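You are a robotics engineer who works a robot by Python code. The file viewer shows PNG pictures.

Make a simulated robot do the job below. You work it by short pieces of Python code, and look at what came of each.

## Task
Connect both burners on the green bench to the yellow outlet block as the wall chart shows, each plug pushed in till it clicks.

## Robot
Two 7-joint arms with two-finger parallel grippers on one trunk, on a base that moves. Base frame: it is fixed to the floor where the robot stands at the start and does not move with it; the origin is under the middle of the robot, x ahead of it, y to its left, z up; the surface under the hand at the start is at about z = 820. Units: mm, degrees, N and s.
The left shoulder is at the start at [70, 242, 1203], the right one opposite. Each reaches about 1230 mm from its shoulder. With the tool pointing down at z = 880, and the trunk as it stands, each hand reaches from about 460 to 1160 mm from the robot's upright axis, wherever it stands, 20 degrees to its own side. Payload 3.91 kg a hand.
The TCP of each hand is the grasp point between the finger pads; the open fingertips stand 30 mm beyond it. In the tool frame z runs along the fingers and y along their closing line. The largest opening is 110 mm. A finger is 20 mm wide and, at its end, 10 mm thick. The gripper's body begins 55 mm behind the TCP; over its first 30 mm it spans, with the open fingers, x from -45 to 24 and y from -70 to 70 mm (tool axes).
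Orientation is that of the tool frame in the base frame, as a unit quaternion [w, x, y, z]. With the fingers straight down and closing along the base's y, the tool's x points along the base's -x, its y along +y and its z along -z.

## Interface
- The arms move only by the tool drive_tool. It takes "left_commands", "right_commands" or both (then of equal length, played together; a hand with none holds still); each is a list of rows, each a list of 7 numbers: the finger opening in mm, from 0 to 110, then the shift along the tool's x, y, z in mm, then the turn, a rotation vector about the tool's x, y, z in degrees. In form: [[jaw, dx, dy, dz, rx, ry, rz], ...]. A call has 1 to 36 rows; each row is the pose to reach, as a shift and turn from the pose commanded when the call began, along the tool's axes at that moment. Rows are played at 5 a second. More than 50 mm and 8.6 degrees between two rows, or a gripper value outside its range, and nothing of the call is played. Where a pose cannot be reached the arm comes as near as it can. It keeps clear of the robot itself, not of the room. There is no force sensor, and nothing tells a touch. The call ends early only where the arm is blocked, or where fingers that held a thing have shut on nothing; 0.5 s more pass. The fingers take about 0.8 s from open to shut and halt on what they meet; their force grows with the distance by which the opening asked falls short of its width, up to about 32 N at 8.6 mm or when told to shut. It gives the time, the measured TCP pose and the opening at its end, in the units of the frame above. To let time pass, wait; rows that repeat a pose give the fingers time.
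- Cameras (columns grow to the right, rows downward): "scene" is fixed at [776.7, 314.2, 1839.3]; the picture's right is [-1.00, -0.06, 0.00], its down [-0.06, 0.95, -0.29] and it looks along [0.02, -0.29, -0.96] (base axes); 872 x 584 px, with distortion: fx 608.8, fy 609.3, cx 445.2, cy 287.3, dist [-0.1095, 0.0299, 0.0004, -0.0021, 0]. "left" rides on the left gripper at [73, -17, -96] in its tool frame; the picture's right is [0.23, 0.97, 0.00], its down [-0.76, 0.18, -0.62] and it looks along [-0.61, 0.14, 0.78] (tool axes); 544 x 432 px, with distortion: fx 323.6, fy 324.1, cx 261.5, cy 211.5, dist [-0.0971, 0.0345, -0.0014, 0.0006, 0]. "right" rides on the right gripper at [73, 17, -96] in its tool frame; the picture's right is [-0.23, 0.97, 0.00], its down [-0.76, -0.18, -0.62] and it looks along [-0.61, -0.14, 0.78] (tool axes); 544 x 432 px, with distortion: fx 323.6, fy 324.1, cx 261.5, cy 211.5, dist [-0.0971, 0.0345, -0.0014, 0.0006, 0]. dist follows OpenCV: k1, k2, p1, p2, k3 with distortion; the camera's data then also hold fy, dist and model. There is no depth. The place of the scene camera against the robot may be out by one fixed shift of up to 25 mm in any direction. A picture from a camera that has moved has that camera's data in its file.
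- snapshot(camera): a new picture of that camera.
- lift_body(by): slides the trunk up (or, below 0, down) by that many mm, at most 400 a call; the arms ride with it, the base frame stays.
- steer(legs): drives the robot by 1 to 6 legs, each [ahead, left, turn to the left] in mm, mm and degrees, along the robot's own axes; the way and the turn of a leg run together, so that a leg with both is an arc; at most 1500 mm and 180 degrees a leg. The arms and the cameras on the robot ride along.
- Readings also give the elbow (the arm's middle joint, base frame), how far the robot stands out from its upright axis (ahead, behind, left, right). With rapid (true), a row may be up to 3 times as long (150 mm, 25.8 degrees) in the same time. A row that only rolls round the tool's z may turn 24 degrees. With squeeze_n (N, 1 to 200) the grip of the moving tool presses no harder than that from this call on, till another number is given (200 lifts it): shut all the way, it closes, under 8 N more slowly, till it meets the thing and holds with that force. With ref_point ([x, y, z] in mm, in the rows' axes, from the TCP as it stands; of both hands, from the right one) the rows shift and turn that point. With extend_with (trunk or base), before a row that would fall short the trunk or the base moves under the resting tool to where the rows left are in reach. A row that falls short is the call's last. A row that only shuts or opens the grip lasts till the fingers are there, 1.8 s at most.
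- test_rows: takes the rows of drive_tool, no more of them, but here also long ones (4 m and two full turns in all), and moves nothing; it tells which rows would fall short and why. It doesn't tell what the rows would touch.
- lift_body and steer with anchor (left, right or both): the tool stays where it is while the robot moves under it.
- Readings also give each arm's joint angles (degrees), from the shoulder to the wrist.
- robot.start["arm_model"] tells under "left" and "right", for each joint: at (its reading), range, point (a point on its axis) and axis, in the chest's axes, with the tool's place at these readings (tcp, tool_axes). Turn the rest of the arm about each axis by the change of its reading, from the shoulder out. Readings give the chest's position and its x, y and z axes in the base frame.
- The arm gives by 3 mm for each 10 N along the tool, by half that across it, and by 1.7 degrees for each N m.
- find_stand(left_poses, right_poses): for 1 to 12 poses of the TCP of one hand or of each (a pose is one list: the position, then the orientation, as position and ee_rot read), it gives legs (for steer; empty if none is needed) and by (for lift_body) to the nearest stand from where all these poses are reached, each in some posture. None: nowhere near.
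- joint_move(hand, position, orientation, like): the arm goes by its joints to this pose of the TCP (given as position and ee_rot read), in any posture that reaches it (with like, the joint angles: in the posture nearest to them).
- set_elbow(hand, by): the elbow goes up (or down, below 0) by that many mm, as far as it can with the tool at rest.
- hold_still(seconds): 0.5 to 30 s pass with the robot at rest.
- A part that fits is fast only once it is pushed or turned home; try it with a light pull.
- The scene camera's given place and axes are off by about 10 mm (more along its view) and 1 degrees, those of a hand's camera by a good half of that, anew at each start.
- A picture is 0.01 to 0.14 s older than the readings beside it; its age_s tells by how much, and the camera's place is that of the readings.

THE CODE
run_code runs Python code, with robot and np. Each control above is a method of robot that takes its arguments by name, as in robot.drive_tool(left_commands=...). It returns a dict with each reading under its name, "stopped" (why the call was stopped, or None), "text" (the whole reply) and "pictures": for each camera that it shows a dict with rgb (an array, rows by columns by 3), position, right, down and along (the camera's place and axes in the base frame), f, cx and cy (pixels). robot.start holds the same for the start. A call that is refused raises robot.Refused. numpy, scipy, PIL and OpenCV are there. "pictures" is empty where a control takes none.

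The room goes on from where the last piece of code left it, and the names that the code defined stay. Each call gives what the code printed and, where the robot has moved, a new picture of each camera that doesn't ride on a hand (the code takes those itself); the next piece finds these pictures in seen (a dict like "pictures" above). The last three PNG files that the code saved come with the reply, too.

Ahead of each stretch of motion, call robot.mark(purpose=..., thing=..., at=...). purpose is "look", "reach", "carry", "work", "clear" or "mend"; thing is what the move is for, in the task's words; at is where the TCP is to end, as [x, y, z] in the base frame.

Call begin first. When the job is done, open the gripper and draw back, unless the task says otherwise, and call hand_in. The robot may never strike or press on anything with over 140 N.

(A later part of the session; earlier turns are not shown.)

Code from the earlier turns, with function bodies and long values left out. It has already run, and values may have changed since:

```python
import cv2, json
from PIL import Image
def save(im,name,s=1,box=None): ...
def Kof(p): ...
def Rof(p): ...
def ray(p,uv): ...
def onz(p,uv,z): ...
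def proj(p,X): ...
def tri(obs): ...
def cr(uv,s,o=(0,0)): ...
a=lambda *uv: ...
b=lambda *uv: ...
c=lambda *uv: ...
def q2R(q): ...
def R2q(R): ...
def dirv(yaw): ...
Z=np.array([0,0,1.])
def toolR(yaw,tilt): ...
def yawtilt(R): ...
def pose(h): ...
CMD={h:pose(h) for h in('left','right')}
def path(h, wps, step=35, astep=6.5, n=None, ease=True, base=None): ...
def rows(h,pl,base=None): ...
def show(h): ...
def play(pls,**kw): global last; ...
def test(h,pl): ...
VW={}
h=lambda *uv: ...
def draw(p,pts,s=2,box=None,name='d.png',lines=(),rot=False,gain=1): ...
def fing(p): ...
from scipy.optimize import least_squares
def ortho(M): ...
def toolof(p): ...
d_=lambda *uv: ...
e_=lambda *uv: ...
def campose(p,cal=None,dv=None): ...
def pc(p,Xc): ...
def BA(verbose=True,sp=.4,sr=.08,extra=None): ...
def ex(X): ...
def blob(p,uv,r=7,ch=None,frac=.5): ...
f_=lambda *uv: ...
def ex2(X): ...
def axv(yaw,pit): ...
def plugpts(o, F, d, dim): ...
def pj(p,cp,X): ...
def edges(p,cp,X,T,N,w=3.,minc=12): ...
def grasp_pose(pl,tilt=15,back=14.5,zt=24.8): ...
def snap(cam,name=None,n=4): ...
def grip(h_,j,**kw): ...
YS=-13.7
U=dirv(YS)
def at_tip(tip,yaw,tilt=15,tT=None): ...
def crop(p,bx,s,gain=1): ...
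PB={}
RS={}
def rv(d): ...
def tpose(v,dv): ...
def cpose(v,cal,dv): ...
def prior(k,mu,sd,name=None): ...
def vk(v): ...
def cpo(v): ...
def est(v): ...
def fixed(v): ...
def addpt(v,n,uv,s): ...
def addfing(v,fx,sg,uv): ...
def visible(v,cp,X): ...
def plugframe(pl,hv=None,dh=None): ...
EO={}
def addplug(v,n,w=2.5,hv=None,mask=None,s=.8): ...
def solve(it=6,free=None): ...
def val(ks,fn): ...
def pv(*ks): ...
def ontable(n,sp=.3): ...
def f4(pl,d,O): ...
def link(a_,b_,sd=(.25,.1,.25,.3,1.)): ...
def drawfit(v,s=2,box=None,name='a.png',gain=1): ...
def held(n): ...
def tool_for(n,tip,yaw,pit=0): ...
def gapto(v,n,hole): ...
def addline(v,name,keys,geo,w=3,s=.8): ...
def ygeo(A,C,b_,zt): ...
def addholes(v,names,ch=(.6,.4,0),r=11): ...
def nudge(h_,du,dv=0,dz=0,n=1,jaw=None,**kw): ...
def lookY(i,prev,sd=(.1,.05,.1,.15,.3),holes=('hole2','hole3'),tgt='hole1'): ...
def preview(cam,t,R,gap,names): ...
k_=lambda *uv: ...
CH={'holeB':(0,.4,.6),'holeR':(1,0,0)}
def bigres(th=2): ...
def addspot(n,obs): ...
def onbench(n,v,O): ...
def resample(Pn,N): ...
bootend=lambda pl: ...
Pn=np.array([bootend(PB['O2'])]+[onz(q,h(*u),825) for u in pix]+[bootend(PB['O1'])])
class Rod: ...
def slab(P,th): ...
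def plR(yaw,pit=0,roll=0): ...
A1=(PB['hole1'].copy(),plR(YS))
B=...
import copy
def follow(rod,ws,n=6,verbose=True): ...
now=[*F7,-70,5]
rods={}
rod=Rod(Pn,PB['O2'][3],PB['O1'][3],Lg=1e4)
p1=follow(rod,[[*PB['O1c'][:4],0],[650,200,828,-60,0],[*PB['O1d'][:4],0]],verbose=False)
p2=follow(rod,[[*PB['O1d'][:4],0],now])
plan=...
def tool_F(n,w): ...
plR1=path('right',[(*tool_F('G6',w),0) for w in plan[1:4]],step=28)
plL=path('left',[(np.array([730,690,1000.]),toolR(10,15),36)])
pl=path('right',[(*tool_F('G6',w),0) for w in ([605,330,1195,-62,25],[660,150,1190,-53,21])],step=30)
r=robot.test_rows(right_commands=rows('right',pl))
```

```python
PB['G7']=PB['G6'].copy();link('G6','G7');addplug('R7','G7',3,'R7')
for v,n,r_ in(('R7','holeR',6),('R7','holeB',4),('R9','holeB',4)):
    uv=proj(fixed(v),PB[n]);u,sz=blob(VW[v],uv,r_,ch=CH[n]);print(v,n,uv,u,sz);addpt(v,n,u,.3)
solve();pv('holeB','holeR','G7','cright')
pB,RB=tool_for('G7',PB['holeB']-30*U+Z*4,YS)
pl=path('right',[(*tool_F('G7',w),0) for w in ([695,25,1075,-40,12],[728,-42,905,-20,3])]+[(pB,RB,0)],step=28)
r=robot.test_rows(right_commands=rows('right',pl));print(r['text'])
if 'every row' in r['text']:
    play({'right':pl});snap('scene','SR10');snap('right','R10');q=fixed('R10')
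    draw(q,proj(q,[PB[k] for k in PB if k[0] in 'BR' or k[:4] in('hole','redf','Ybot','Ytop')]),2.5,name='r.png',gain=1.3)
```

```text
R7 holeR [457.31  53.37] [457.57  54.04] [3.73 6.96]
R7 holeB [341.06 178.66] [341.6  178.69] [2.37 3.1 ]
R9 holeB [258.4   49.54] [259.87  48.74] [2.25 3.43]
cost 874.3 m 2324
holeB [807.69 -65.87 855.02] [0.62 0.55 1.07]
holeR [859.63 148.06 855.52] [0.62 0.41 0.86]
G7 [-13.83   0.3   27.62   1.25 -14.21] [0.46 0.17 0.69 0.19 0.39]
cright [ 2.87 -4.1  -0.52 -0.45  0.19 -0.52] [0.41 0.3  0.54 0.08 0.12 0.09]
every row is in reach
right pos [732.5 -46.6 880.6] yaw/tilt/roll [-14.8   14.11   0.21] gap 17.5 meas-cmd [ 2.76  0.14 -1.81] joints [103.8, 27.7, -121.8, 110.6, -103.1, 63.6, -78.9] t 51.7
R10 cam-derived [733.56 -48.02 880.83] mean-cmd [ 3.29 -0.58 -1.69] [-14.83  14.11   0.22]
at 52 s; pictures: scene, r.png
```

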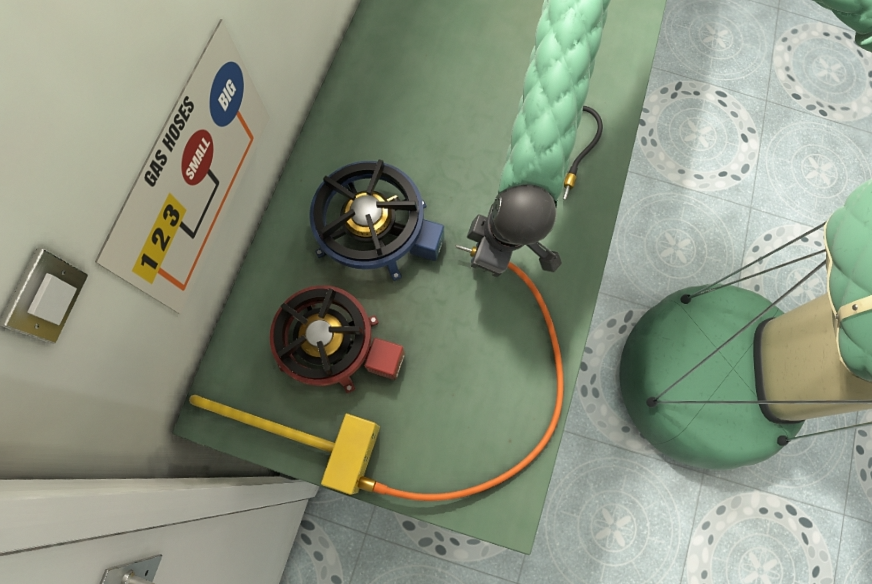

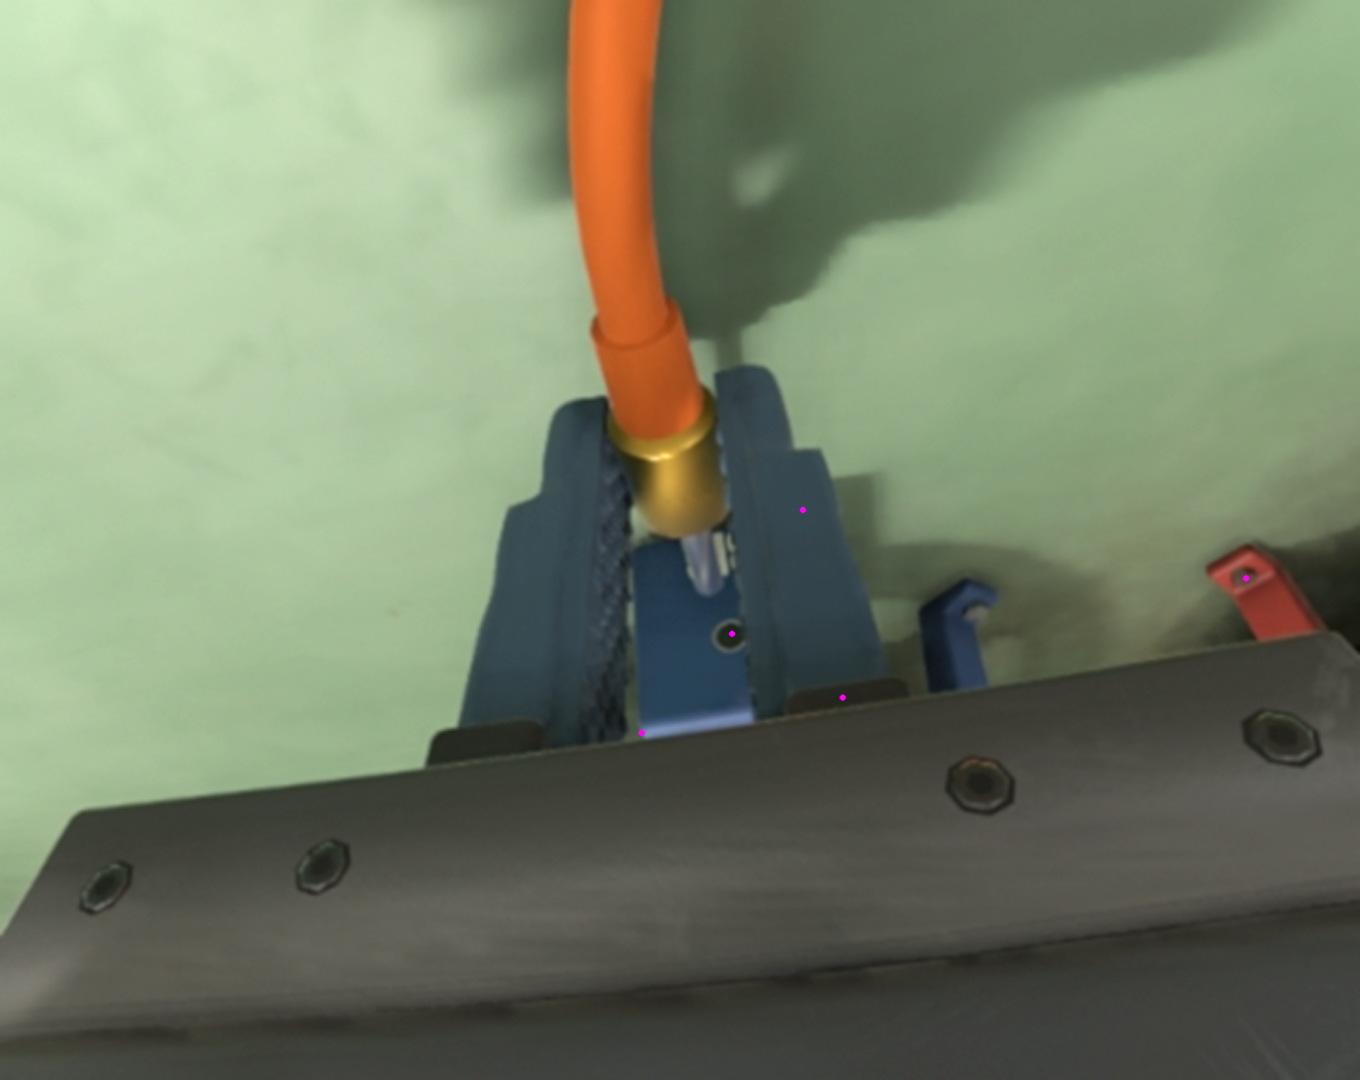

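```python
YS=-13.6;U=dirv(YS);V=dirv(YS+90)
def ringfit(v,n,plug=None,R=5.8):
    p=VW[v];cp=cpo(v);q=fixed(v);Hh=PB[n].copy();c0=np.zeros(2)
    uv=pj(p,cp,Hh);xx,yy=np.meshgrid(np.arange(int(uv[0])-22,int(uv[0])+23),np.arange(int(uv[1])-22,int(uv[1])+23));px=np.c_[xx.ravel(),yy.ravel()]
    px=px[(px[:,0]>=0)&(px[:,0]<544)&(px[:,1]>=0)]
    nn=cv2.undistortPointsIter(px[:,None].astype(float),Kof(p),np.array(p['dist'],float),None,None,(3,50,1e-9))[:,0];d=np.c_[nn,np.ones(len(nn))]@cp[1].T
    X=cp[0]+d*(((Hh-cp[0])@U)/(d@U))[:,None];ab=np.c_[(X-Hh)@V,X[:,2]-Hh[2]];ok=visible(v,cp,X)
    if plug:
        F,a_=plugframe(PB[plug],v,PB['d'+v]);dn=d/np.linalg.norm(d,axis=1)[:,None];m=np.zeros(p['rgb'].shape[:2],np.uint8)
        e1=np.cross(a_,Z);e1/=np.linalg.norm(e1);e2=np.cross(a_,e1);ph=np.linspace(0,6.283,40)[:,None]
        for r_,t0,t1 in((3.5,0,PB['dim'][1]+.3),(10,-24,0)):
            pts=np.concatenate([pj(p,cp,F+a_*t+r_*(e1*np.cos(ph)+e2*np.sin(ph))) for t in(t0,t1)]);cv2.fillConvexPoly(m,cv2.convexHull(np.round(pts).astype(np.int32)),1)
        ok&=m[px[:,1],px[:,0]]==0
    I=p['f32'][px[:,1],px[:,0]]
    def rs(c_,m):
        r=np.linalg.norm(ab[m]-c_,axis=1);sg=lambda x:1/(1+np.exp(-x/.27));Bm=np.c_[1-sg(r-3.6),sg(r-3.6)-sg(r-4.5),sg(r-4.5)]
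        return (Bm@np.linalg.lstsq(Bm,I[m],rcond=None)[0]-I[m]).ravel()
    m=ok&(np.linalg.norm(ab,axis=1)<R+1.5)
    c0=np.array(min(((a_,b_) for a_ in np.arange(-2.5,2.6,.5) for b_ in np.arange(-2.5,2.6,.5)),key=lambda c_:np.abs(rs(np.array(c_),m)).sum()))
    m=ok&(np.linalg.norm(ab-c0,axis=1)<R);s=least_squares(rs,c0+1e-3,args=(m,),loss='soft_l1',f_scale=4)
    u=pj(p,cp,Hh+s.x[0]*V+s.x[1]*Z);print('ring',v,n,s.x,u,'npx',m.sum(),'rms %.1f'%s.fun.std());return u
print(ringfit('L6','hole2'),ringfit('L5','hole1'))
for n in('holeB','holeR'): RS['lev',n]=([n,'hole1'],lambda A,B_:(A[2]-B_[2])/.7,False)
def circ(v,n,r=4.05):
    ph=np.linspace(0,6.284,40)[:,None];return proj(fixed(v),PB[n]+r*(V*np.cos(ph)+Z*np.sin(ph)))
def lookR(i,prev,tgt,sd=(.1,.05,.1,.15,.3),new=True,scene=True,hole=True):
    v='R%d'%i;n='G%d'%i
    if new: snap('right',v);snap('scene','S'+v)
    PB[n]=PB['G%d'%prev].copy();link('G%d'%prev,n,sd);addplug(v,n,3.5,v);solve()
    addplug(v,n,2,v)
    if hole: addpt(v,tgt,ringfit(v,tgt,n),.2)
    solve()
    if scene: addplug('S'+v,n,1.6,v,lambda e,tag:((tag=='n')|(tag=='t')));solve()
    pv(n);print('est-cmd',est(v)[0]-CMD['right'][0])
    cp=cpo(v);uv=pj(VW[v],cp,plugpts(cp[0],*plugframe(PB[n],v,PB['d'+v]),PB['dim'])[0])
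    draw(VW[v],EO[v,n][0],6,(200,110,360,300),'a.png',[uv[i:i+8] for i in range(0,48,8)]+[uv[48:53],uv[53:63],uv[63:],circ(v,tgt)],gain=1.6)
    return gapto(v,n,tgt)
lookR(10,7,'holeB',(.25,.1,.25,.4,1.),new=False);pv('holeB','hole1')
drawfit('SR10',10,(410,210,490,275),'b.png')
```

```text
ring L6 hole2 [ 0.02 -0.03] [193.   225.88] npx 268 rms 3.1
ring L5 hole1 [-0.08 -0.18] [281.67 273.81] npx 128 rms 4.7
[193.   225.88] [281.67 273.81]
cost 928.8 m 2385
ring R10 holeB [-0.38  0.95] [291.78 253.88] npx 191 rms 2.6
cost 904.5 m 2389
cost 911.6 m 2406
G10 [-13.51   0.25  27.21   0.98 -14.2 ] [0.43 0.17 0.66 0.19 0.38]
est-cmd [ 2.89 -0.18 -2.02]
tip-hole (in,left,up,yaw,pitch) [-28.     0.7    2.55  -0.28  -0.1 ] [0.78 0.21 0.53 0.19 0.38]
holeB [808.02 -66.12 854.69] [0.56 0.42 0.65]
hole1 [905.47 337.78 854.48] [0.37 0.21 0.49]
at 52 s; pictures: a.png, b.png
```

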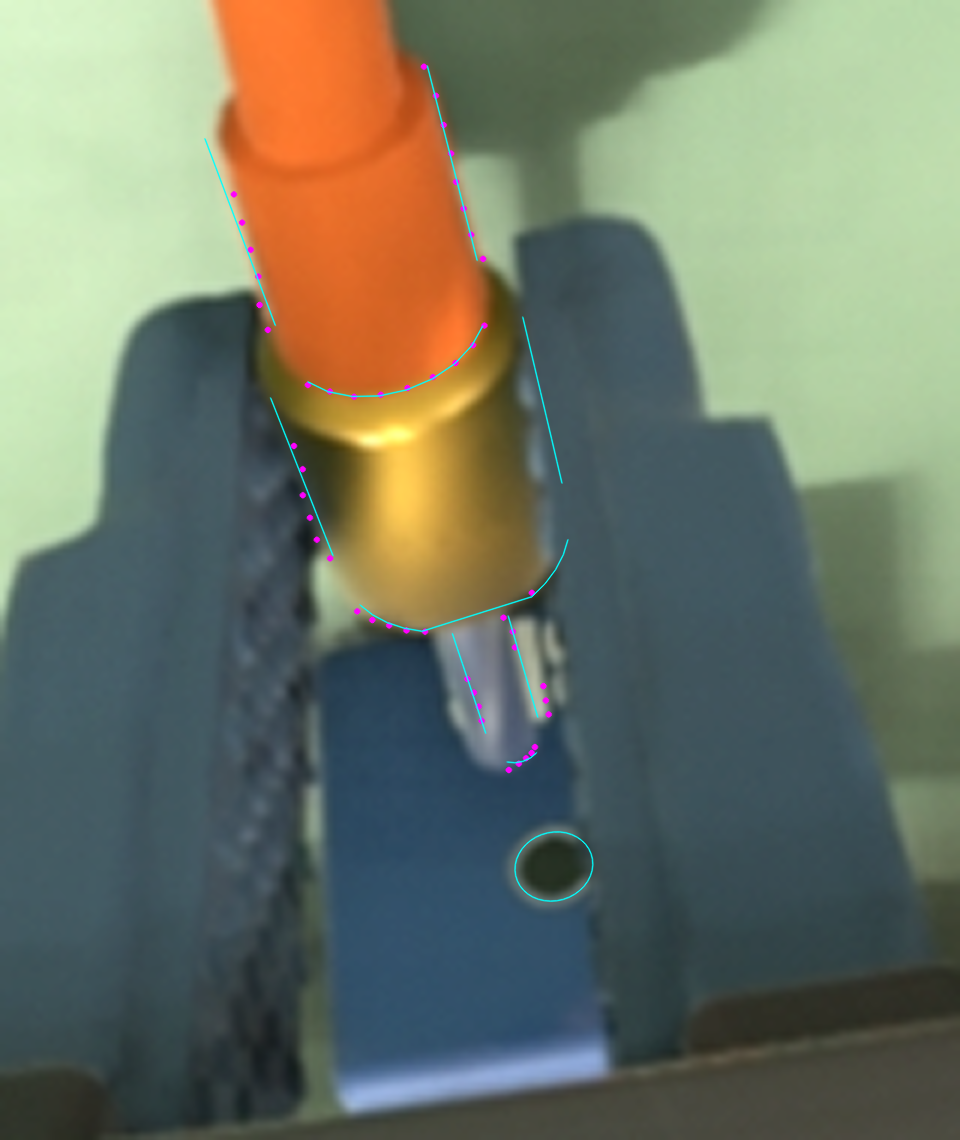

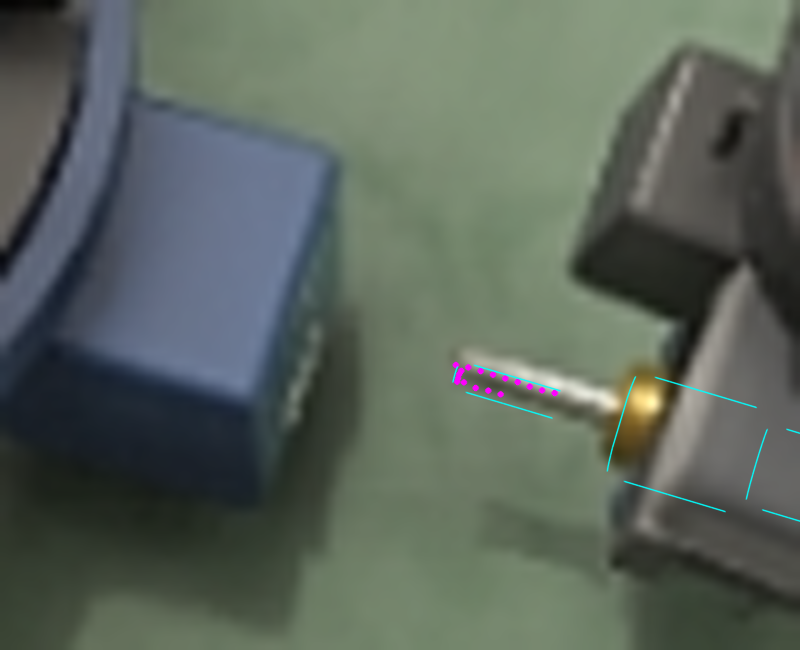

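```python
def refit(i,prev,tgt,sd,dy=0,dyaw=0,scene=True):
    v='R%d'%i;n='G%d'%i;link('G%d'%prev,n,sd);PB[n][1]+=dy;PB[n][3]+=dyaw;RS.pop(('pl','S'+v,n),None)
    for w in(2,1.5): addplug(v,n,w,v);solve()
    if scene: addplug('S'+v,n,1.6,v,lambda e,tag:((tag=='n')|(tag=='t')));solve()
    pv(n);cp=cpo(v);uv=pj(VW[v],cp,plugpts(cp[0],*plugframe(PB[n],v,PB['d'+v]),PB['dim'])[0])
    draw(VW[v],EO[v,n][0],6,(200,110,360,300),'a.png',[uv[i:i+8] for i in range(0,48,8)]+[uv[48:53],uv[53:63],uv[63:],circ(v,tgt)],gain=1.6)
    return gapto(v,n,tgt)
refit(10,7,'holeB',(.25,.3,.25,3,1.),-.45,-1.9)
drawfit('SR10',10,(410,210,490,275),'b.png')
```

```text
cost 905.3 m 2385
cost 889.7 m 2381
cost 894.6 m 2394
G10 [-13.92  -0.05  27.58   0.25 -13.69] [0.44 0.17 0.66 0.2  0.37]
tip-hole (in,left,up,yaw,pitch) [-27.59   0.05   2.54  -0.99   0.41] [0.79 0.22 0.53 0.2  0.38]
at 52 s; pictures: a.png, b.png
```

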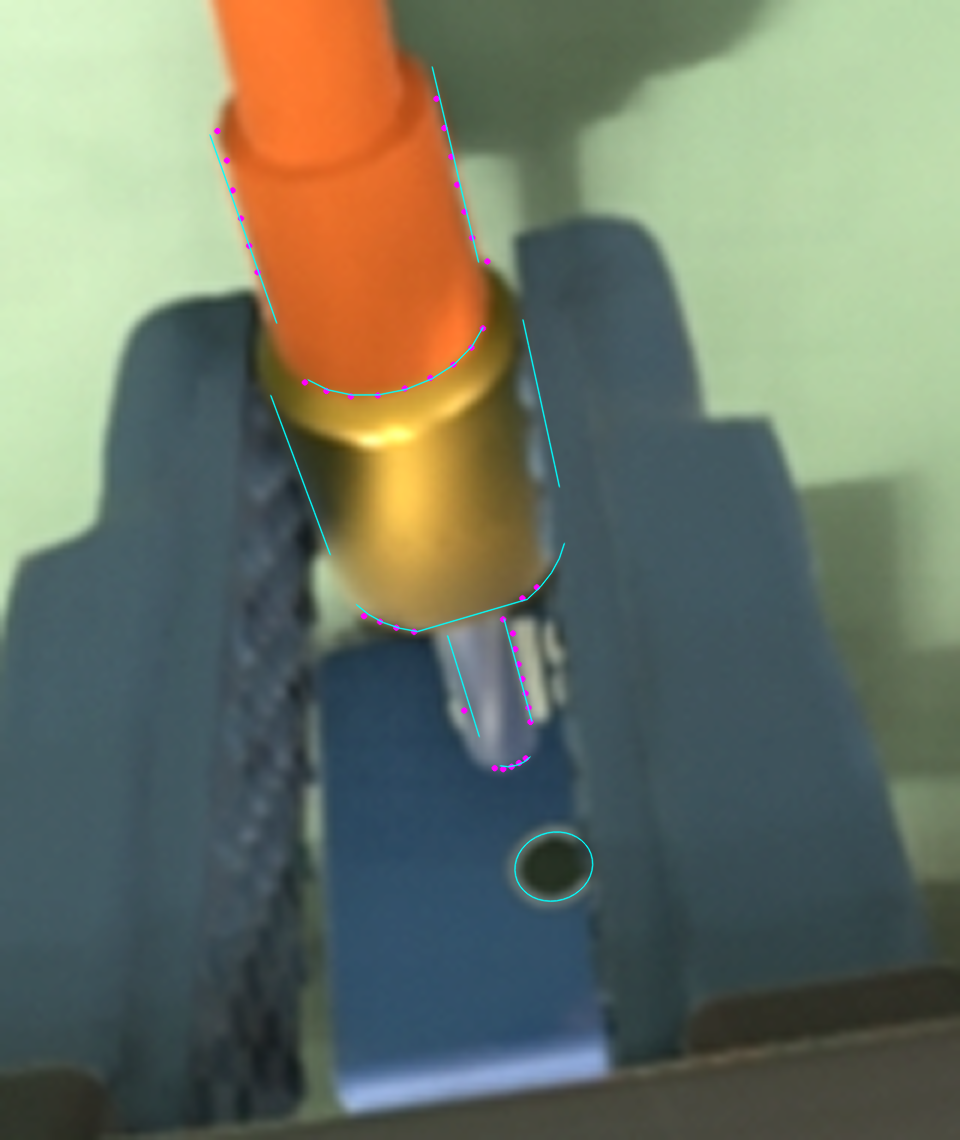

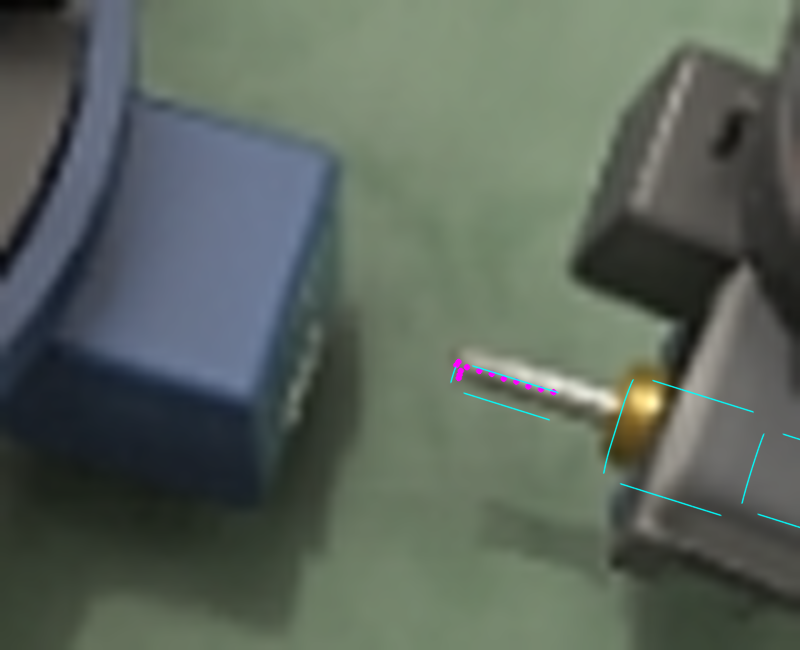

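```python
RS.pop(('pl','SR10','G10'),None)
prior('dim',[3.05,29.5,9.33,24.3,7.24,20],[.01,2,1,2,1,.01]);PB['dim'][0]=3.05;PB['dim'][5]=20
for (v,n),(e,w,hv,m,s_) in list(EO.items()):
    if ('pl',v,n) in RS: addplug(v,n,min(w,2),hv,m,s_*(2 if v[0]=='S' else 1))
solve();pv('dim')
g=refit(10,7,'holeB',(.25,.3,.25,3,1.),-.1,-.4,scene=False)
CMD['right']=est('R10')
pC,RC=tool_for('G10',PB['holeB']-5*U,YS)
play({'right':path('right',[(pC,RC,0)],step=8)})
lookR(11,10,'holeB',scene=False)
```

```text
cost 680.9 m 2382
dim [ 3.04 29.79  9.37 24.24  7.26 20.  ] [0.01 0.16 0.03 0.1  0.03 0.01]
cost 687.6 m 2390
cost 681.6 m 2387
G10 [-13.92  -0.5   27.81  -0.42 -13.93] [0.47 0.17 0.7  0.18 0.37]
tip-hole (in,left,up,yaw,pitch) [-27.28  -0.77   1.91  -1.64   0.16] [0.92 0.2  0.59 0.18 0.37]
right pos [752.4 -51.4 878.9] yaw/tilt/roll [-13.31  13.77  -0.01] gap 17.5 meas-cmd [-1.97  1.48  0.44] joints [103.3, 27.8, -121.5, 107.8, -101.6, 63.0, -83.8] t 53.0
R11 cam-derived [754.99 -52.16 879.17] mean-cmd [-0.67  1.1   0.58] [-13.25  13.74  -0.06]
cost 703.8 m 2449
ring R11 holeB [ 0.03 -0.99] [282.97 236.93] npx 146 rms 3.4
cost 700.2 m 2452
G11 [-13.95  -0.44  27.77  -0.33 -13.88] [0.45 0.16 0.69 0.15 0.34]
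est-cmd [-0.4   0.98  1.03]
tip-hole (in,left,up,yaw,pitch) [-5.57  0.87  1.19  0.03 -0.13] [0.88 0.17 0.61 0.16 0.34]
at 53 s; pictures: scene, a.png
```

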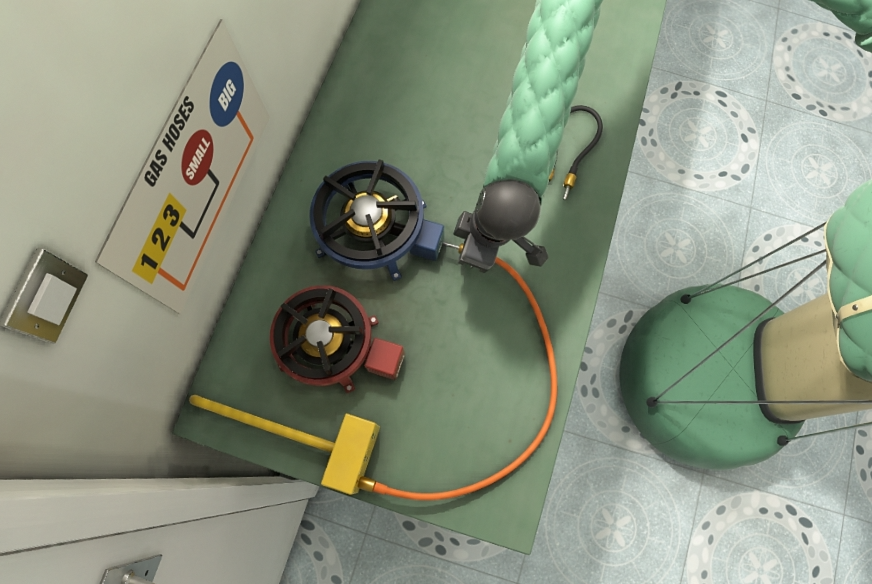

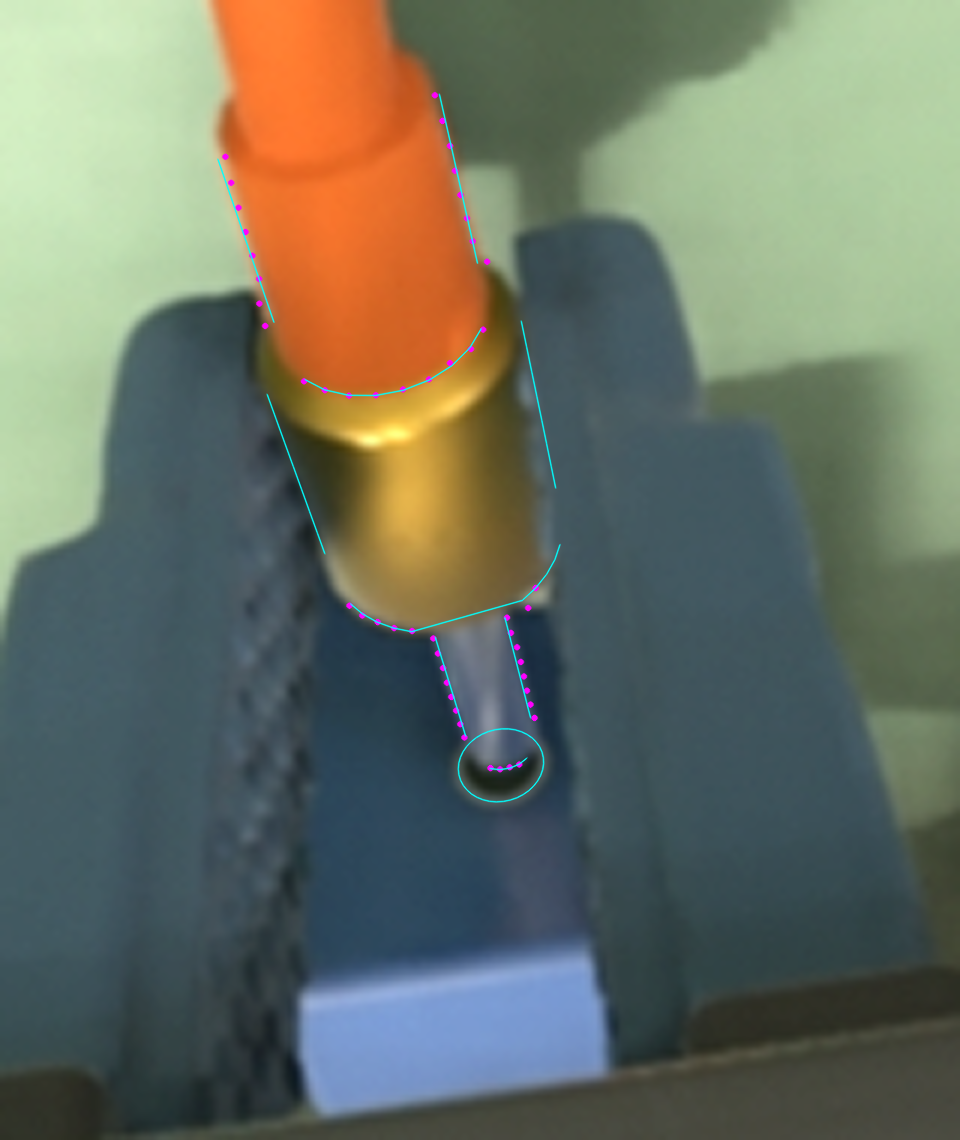

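```python
robot.mark(purpose='work',thing='push the orange hose plug into the BIG burner',at=list(map(float,tool_for('G11',PB['holeB']+30*U,YS)[0])))
nudge('right',3.5,-1.,-1.3)
lookR(12,11,'holeB',scene=False)
Image.fromarray(crop(VW['SR12'],(410,210,490,275),10,1.2)).save('b.png')
```

```text
right pos [757.1 -54.  878.2] yaw/tilt/roll [-13.31  13.77  -0.01] gap 17.5 meas-cmd [-0.44  0.67  1.04] joints [103.2, 27.9, -121.5, 107.4, -101.6, 62.9, -84.1] t 53.6
R12 cam-derived [758.5  -53.96 877.22] mean-cmd [0.26 0.69 0.55] [-13.3   13.73  -0.04]
cost 724.8 m 2515
ring R12 holeB [-0.41  0.38] [283.54 235.93] npx 132 rms 4.4
cost 720.5 m 2516
G12 [-13.97  -0.4   27.69  -0.26 -13.67] [0.44 0.16 0.68 0.15 0.36]
est-cmd [0.23 1.02 0.35]
tip-hole (in,left,up,yaw,pitch) [-1.55  0.19 -0.69  0.05  0.05] [0.87 0.17 0.61 0.16 0.36]
at 54 s; pictures: scene, a.png, b.png
```

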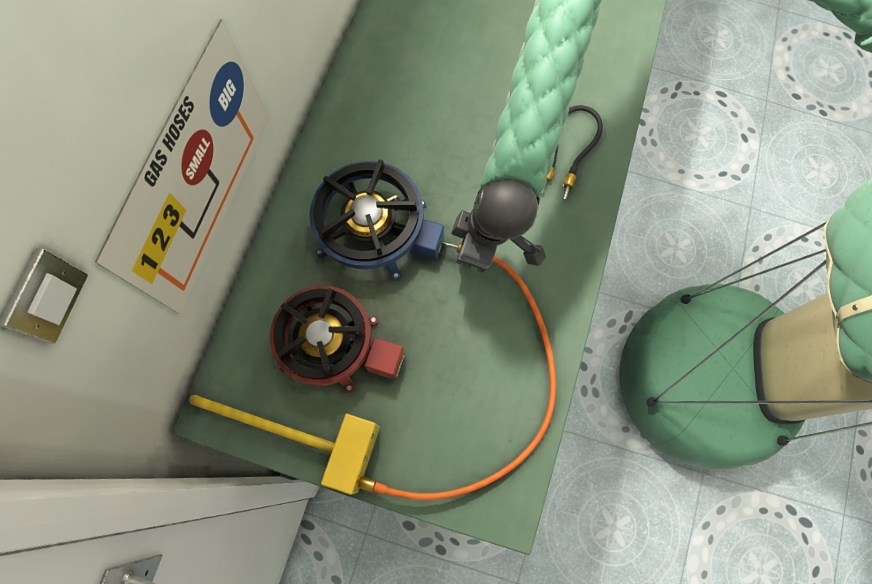

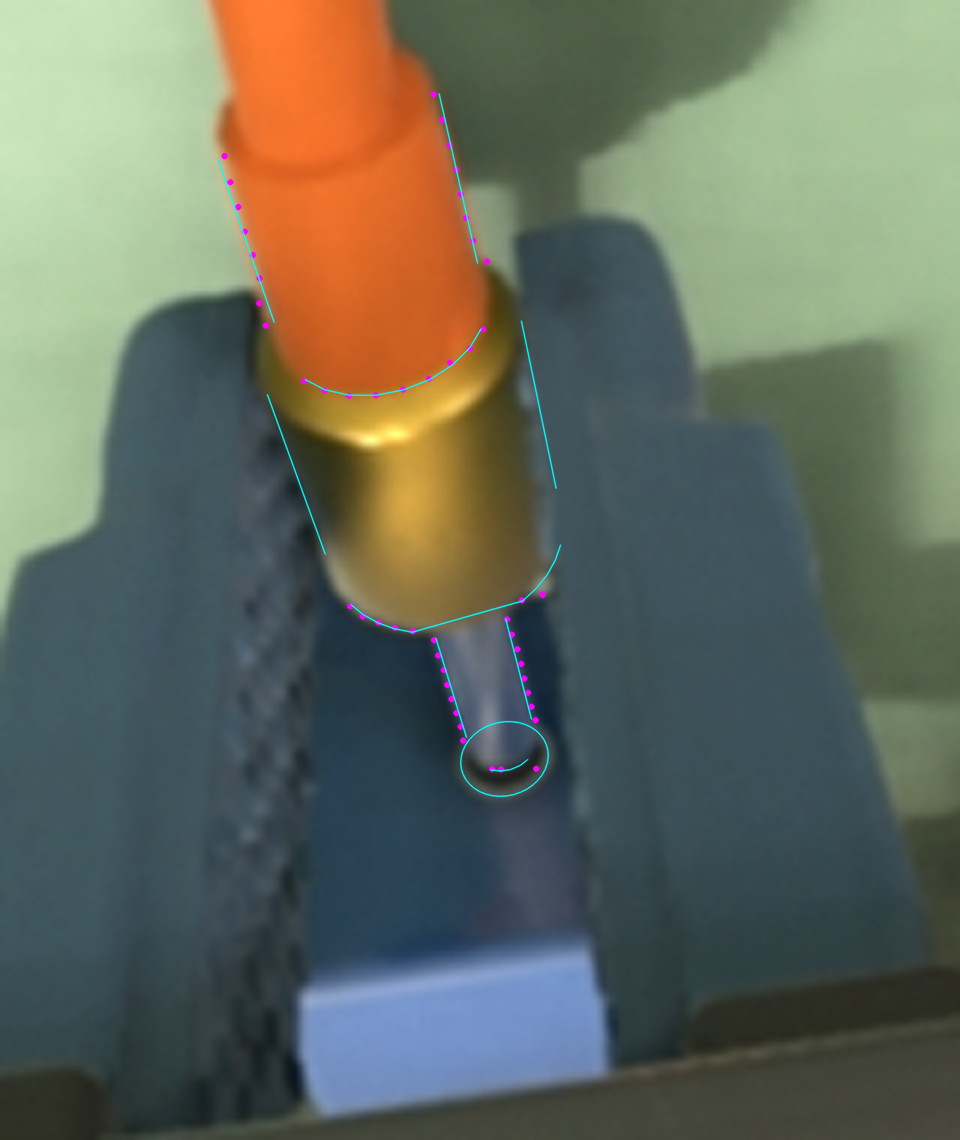

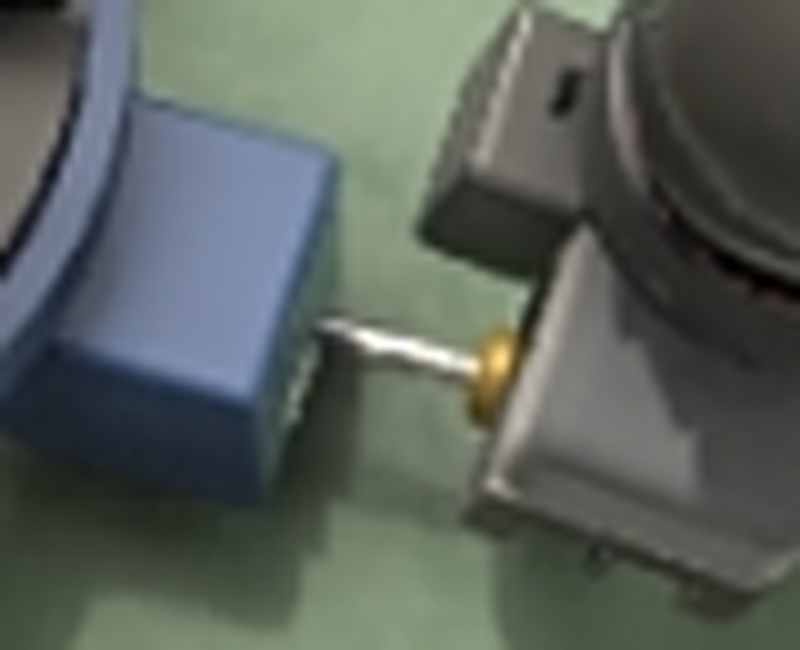

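```python
nudge('right',8.5,-.15,.2,n=3)
lookR(13,12,'holeB',sd=(1,.2,.5,.5,1.5),scene=False)
```

```text
right pos [765.1 -54.6 877. ] yaw/tilt/roll [-13.18  13.64   0.07] gap 17.5 meas-cmd [-0.66  2.22 -0.36] joints [103.0, 28.0, -121.4, 106.4, -101.1, 62.8, -85.4] t 54.5
R13 cam-derived [766.41 -56.78 877.68] mean-cmd [-0.01  1.13 -0.02] [-13.18  13.63   0.04]
cost 752.9 m 2575
ring R13 holeB [-2.71 -0.74] [276.06 227.66] npx 142 rms 3.3
cost 757.5 m 2576
G13 [-13.92  -0.43  27.85  -0.41 -14.01] [0.53 0.17 0.76 0.19 0.56]
est-cmd [0.84 2.95 0.24]
tip-hole (in,left,up,yaw,pitch) [ 7.07  2.6  -0.89  0.04 -0.38] [0.93 0.23 0.74 0.19 0.56]
at 55 s; pictures: scene, a.png
```

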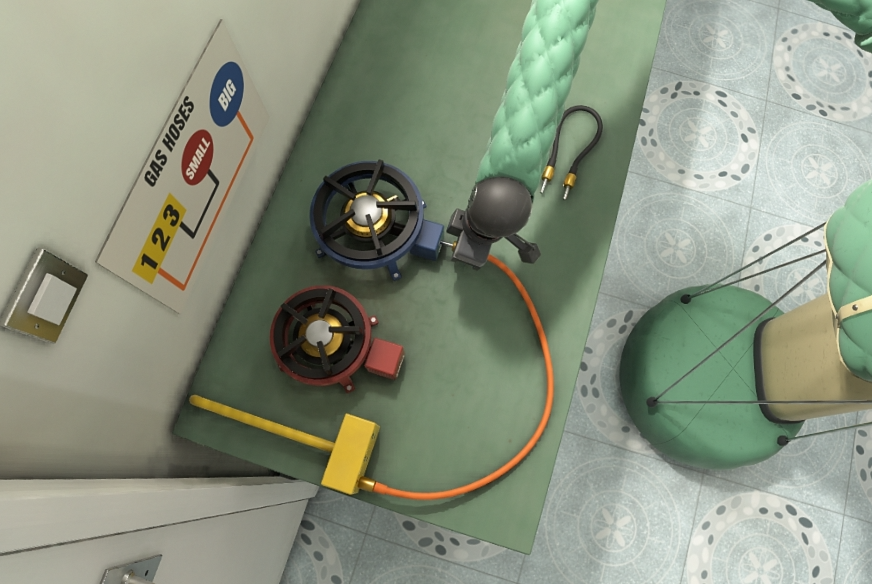

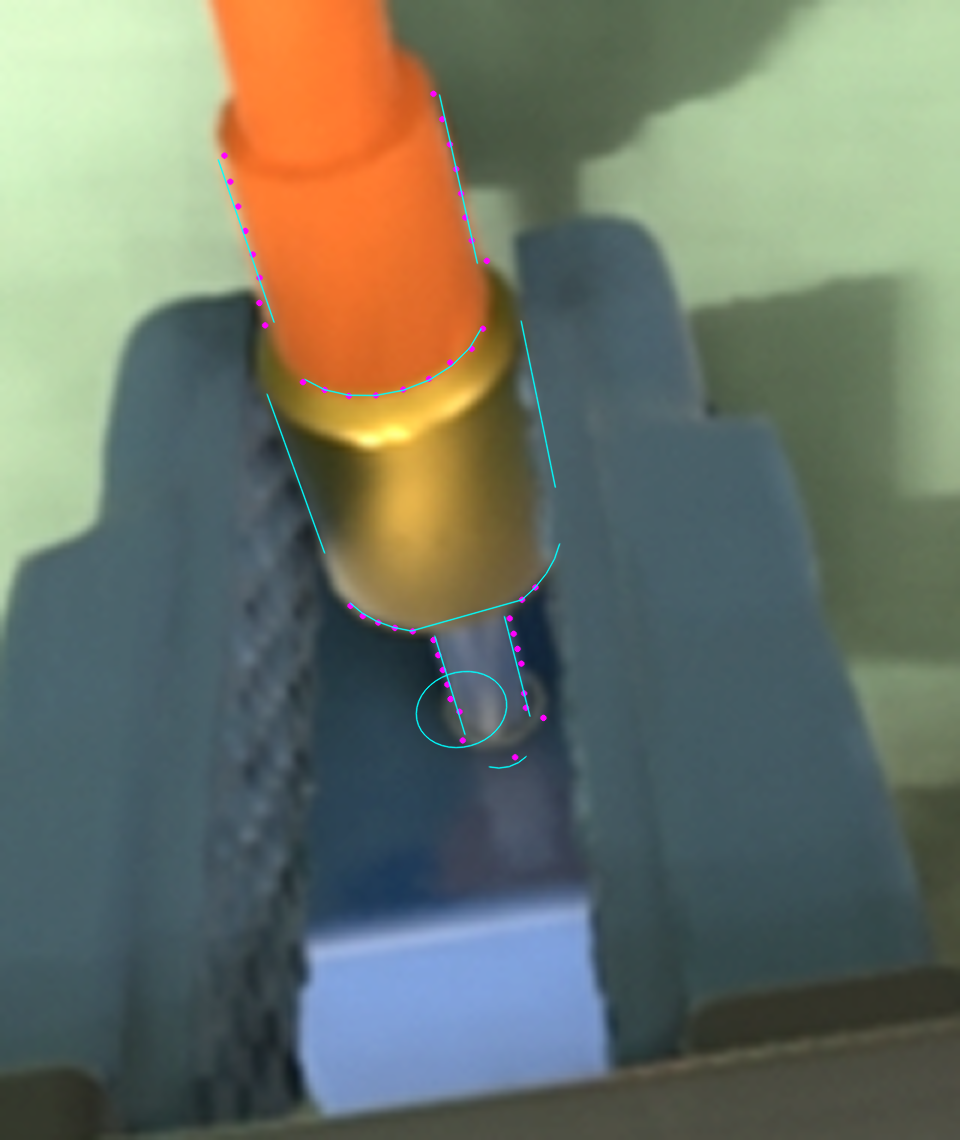

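```python
del RS['pt','R13','holeB']
prior('htop',[16.5],[2])
def tgeo(Hh,ht):
    X=np.array([Hh+y*V+ht[0]*Z for y in np.linspace(-20,20,17)]);return X,np.tile(V,(17,1)),np.tile(Z,(17,1))
nomask=lambda e,tag:(tag!='n')&(tag!='t')
addplug('R13','G13',2,'R13',nomask);solve()
for v in('R10','R11','R12','R13'): print(len(addline(v,'top',['holeB','htop'],tgeo,w=4)))
solve();pv('htop');gapto('R13','G13','holeB')
def lookIn(i,prev,tgt,cam='right',sd=(2,.2,.4,.4,.8)):
    v=cam[0].upper()+'%d'%i;pre='G' if cam=='right' else 'H';n=pre+'%d'%i;snap(cam,v);snap('scene','S'+v)
    PB[n]=PB[pre+'%d'%prev].copy();link(pre+'%d'%prev,n,sd)
    for w in(5,2):
        addplug(v,n,w,v,nomask);e=addline(v,'top',[tgt,'htop'],tgeo,w=w);solve()
    pv(n);print('est-cmd',est(v)[0]-CMD[cam][0])
    draw(VW[v],np.r_[EO[v,n][0],e],4,(170,90,400,300),'a.png',gain=1.6);return gapto(v,n,tgt)
nudge('right',30,0,0,n=9)
lookIn(14,13,'holeB')
```

```text
cost 731.0 m 2560
0
0
0
0
cost 731.0 m 2560
htop [16.5] [2.]
tip-hole (in,left,up,yaw,pitch) [ 6.8   0.08 -1.03  0.05  0.04] [1.   0.7  0.93 0.34 0.69]
right pos [786.8 -62.  877.6] yaw/tilt/roll [-13.18  12.95  -0.01] gap 17.5 meas-cmd [-8.12  1.87  0.24] joints [102.5, 27.6, -121.3, 102.9, -99.0, 62.2, -89.1] t 56.6
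R14 cam-derived [788.59 -60.88 878.01] mean-cmd [-7.23  2.43  0.45] [-13.18  12.98  -0.03]
cost 746.2 m 2603
cost 741.7 m 2605
G14 [-13.97  -0.51  27.8   -0.47 -13.58] [0.57 0.24 0.79 0.36 0.65]
est-cmd [-7.36  2.46  0.25]
tip-hole (in,left,up,yaw,pitch) [28.9  -0.46 -1.36 -0.04 -0.61] [1.01 0.72 0.9  0.36 0.65]
at 57 s; pictures: scene, a.png
```

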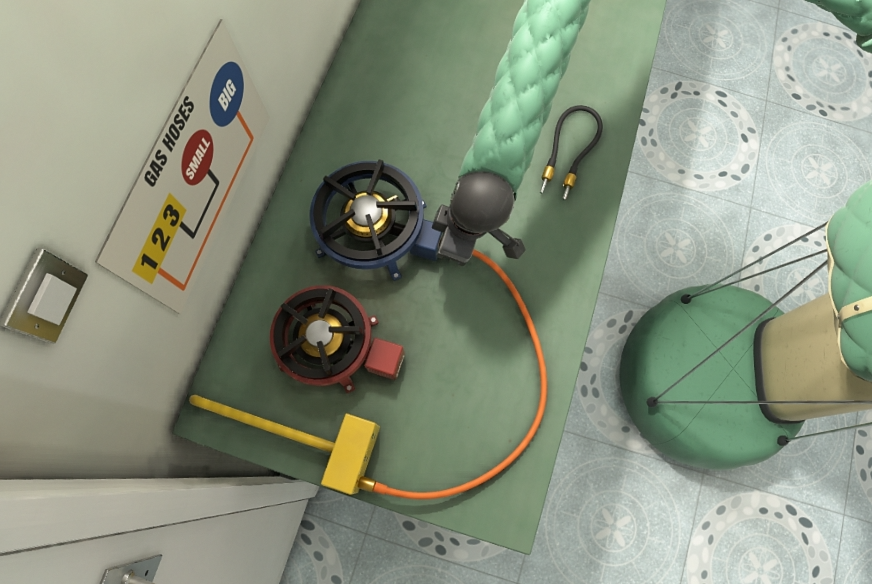

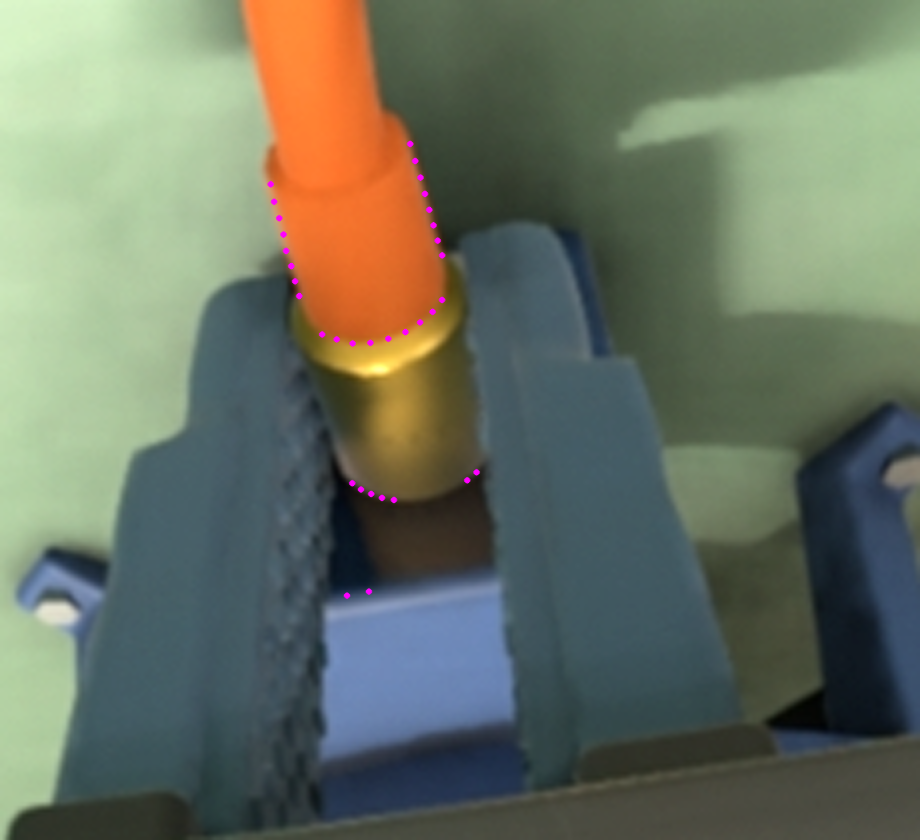

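```python
q=fixed('R11');o,d=ray(q,cr((450,972),6,(200,110)));X=o+d*((PB['holeB']-o)@U)/(d@U);print(X-PB['holeB'])
prior('htop',[X[2]-PB['holeB'][2]],[2]);PB['htop'][0]=X[2]-PB['holeB'][2];del RS['ln','R14','top']
def inhole(v,n,tgt):
    def fn(pl,d,Hh):
        F,a_=plugframe(pl,v,d);e=F+a_*((Hh-F)@U)/(a_@U)-Hh;return np.r_[e@V,e[2]]/.35
    RS['in',v]=([n,'d'+v,tgt],fn,False)
for v in('R10','R11','R12','R13'): print(len(addline(v,'top',['holeB','htop'],tgeo,w=4)))
solve();print(len(addline('R14','top',['holeB','htop'],tgeo,w=6)));solve();pv('htop');gapto('R13','G13','holeB');gapto('R14','G14','holeB')
inhole('R13','G13','holeB');inhole('R14','G14','holeB')
for i in(8,9,10,11,12,13): inhole('L%d'%i,'H%d'%i,'hole1')
solve();gapto('R12','G12','holeB');gapto('R14','G14','holeB');gapto('L12','H12','hole1');gapto('L7','H7','hole1')
```

```text
[-1.53 -6.34 20.71]
0
9
8
9
cost 741.3 m 2629
7
cost 741.4 m 2636
htop [20.73] [0.17]
tip-hole (in,left,up,yaw,pitch) [ 6.85  0.05 -0.82  0.01  0.03] [0.93 0.69 0.73 0.3  0.61]
tip-hole (in,left,up,yaw,pitch) [29.   -0.45 -1.21 -0.05 -0.62] [0.94 0.72 0.81 0.36 0.65]
cost 744.2 m 2652
tip-hole (in,left,up,yaw,pitch) [-2.21  0.24 -0.18  0.05  0.06] [0.7  0.16 0.49 0.15 0.35]
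tip-hole (in,left,up,yaw,pitch) [28.1  -0.08 -0.39  0.01 -0.58] [0.58 0.36 0.44 0.34 0.65]
tip-hole (in,left,up,yaw,pitch) [28.71 -0.61 -0.18 -1.13 -0.41] [0.4  0.25 0.37 0.27 0.53]
tip-hole (in,left,up,yaw,pitch) [-3.56  0.22  0.1  -0.38  0.31] [0.47 0.24 0.46 0.23 0.46]
at 57 s; pictures: none, as the robot has not moved
```

```python
robot.mark(purpose='work',thing='light pull on the plug in the BIG burner',at=list(map(float,est('R14')[0])))
nudge('right',-11,0,0,n=3)
lookIn(15,14,'holeB');inhole('R15','G15','holeB');solve();gapto('R15','G15','holeB');gapto('R14','G14','holeB')
```

```text
right pos [787.2 -62.6 876.7] yaw/tilt/roll [-13.43  13.89  -0.1 ] gap 17.3 meas-cmd [ 2.97 -1.32 -0.66] joints [102.8, 27.7, -121.4, 103.8, -100.5, 62.2, -87.6] t 57.4
R15 cam-derived [787.98 -61.82 876.08] mean-cmd [ 3.36 -0.92 -0.96] [-13.32  13.91  -0.05]
cost 758.8 m 2701
cost 754.0 m 2702
G15 [-13.57  -0.47  27.29  -0.53 -13.74] [0.52 0.24 0.73 0.36 0.64]
est-cmd [ 3.55 -0.97 -0.67]
tip-hole (in,left,up,yaw,pitch) [28.95 -1.27 -0.79 -0.23  0.17] [0.78 0.69 0.65 0.36 0.65]
cost 757.8 m 2704
tip-hole (in,left,up,yaw,pitch) [28.23 -0.31 -0.12 -0.11  0.22] [0.57 0.37 0.44 0.35 0.65]
tip-hole (in,left,up,yaw,pitch) [27.89 -0.04 -0.35 -0.01 -0.76] [0.55 0.35 0.41 0.31 0.58]
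at 57 s; pictures: scene, a.png
```

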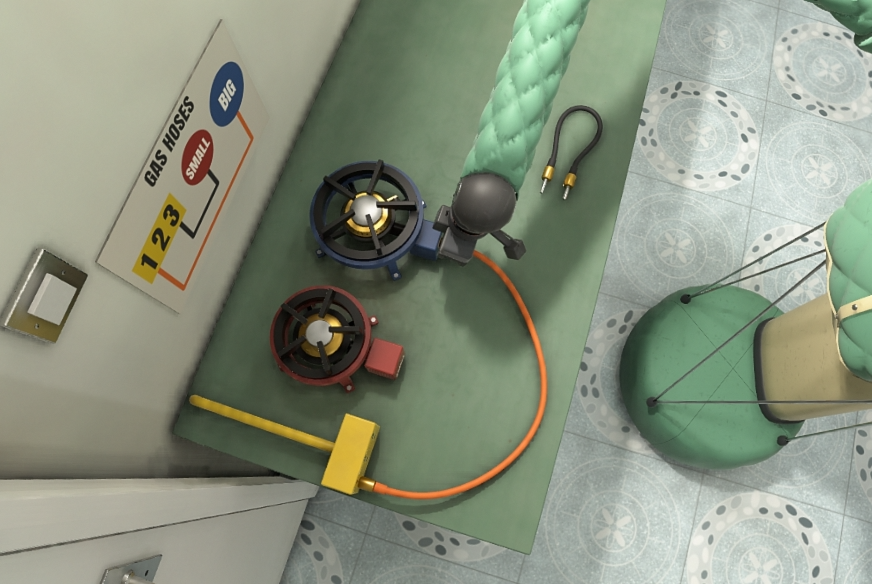

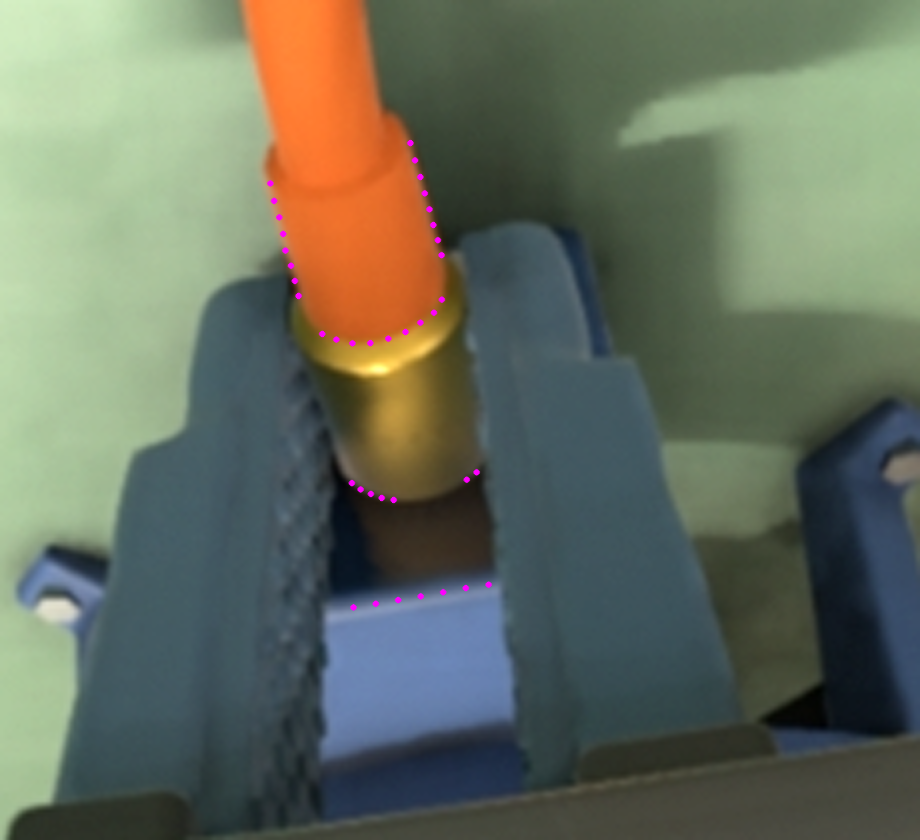

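```python
q=fixed('S0')
for n,(f,t) in dict(B1=(b(878,532),b(850,618)),B2=(b(1011,577),b(988,657))).items():
    F=onz(q,f,828.4);Tp=onz(q,t,828.4);PB[n]=np.r_[F,np.degrees(np.arctan2(*(Tp-F)[1::-1])),0];ontable(n,1.)
for w in(2,1.5):
    for n in('B1','B2'): addplug('S0',n,w,s=1.6);addplug('R9',n,w+.5,s=1.6)
    solve()
pv('B1','B2')
pix=[(1075,415),(1130,360),(1180,300),(1203,225),(1185,155),(1140,117),(1085,105),(1025,122),(975,170),(945,240),(935,320)]
Pb=np.array([bootend(PB['B2'])]+[onz(q,b(*u),825) for u in pix]+[bootend(PB['B1'])])[::-1].copy();Pb[:,2]=828
for me in(60,150,300):
    rb_=Rod(Pb,PB['B1'][3],PB['B2'][3],N=14,Lg=165,mend=me);p=rb_.solve((np.zeros(3),np.eye(3)),None,False,it=200);print(me,rb_.L,'loop',p[7],'boot',p[-2],'F',p[-1])
for n in('B1','B2'):
    tg,Rg=grasp_pose(PB[n],zt=24.1,back=14);print(n,tg)
    test('right',[(np.array([750,-60,950.]),toolR(-14,15),36),(tg-Rg[:,2]*38,Rg,36),(tg,Rg,36)])
```

```text
cost 816.5 m 2939
cost 801.4 m 2946
B1 [ 622.35 -212.74  828.47   73.72   -0.41] [0.78 1.15 0.51 0.85 0.9 ]
B2 [ 580.9  -201.34  828.47   74.56    0.1 ] [0.78 1.17 0.51 0.77 0.9 ]
60 309.12665554212595 loop [-175.02   24.2   -33.78] boot [-49.59  42.73 -77.58] F [ -9.16  46.1  -94.62]
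150 309.12665554212595 loop [-177.01   22.76  -33.62] boot [ -67.47   53.04 -111.07] F [ -35.93   61.52 -140.55]
300 309.12665554212595 loop [-176.22    9.66  -50.73] boot [ -84.06   15.6  -155.77] F [ -62.2    14.11 -193.93]
B1 [ 616.68 -232.17  851.75]
right hand would fall short: row 2, 3 (row 2: joint 3, 7 at its end (1 is at the shoulder); short by 32.0 mm and 12.0 degrees; another posture of the arm reaches the last pose; with extend_with the robot looks for a place from which the rows are in reach)
B2 [ 575.51 -220.85  851.75]
right hand would fall short: row 2, 3 (row 2: joint 3, 7 at its end (1 is at the shoulder); short by 23.0 mm and 8.0 degrees; another posture of the arm reaches the last pose; with extend_with the robot looks for a place from which the rows are in reach)
at 57 s; pictures: scene
```

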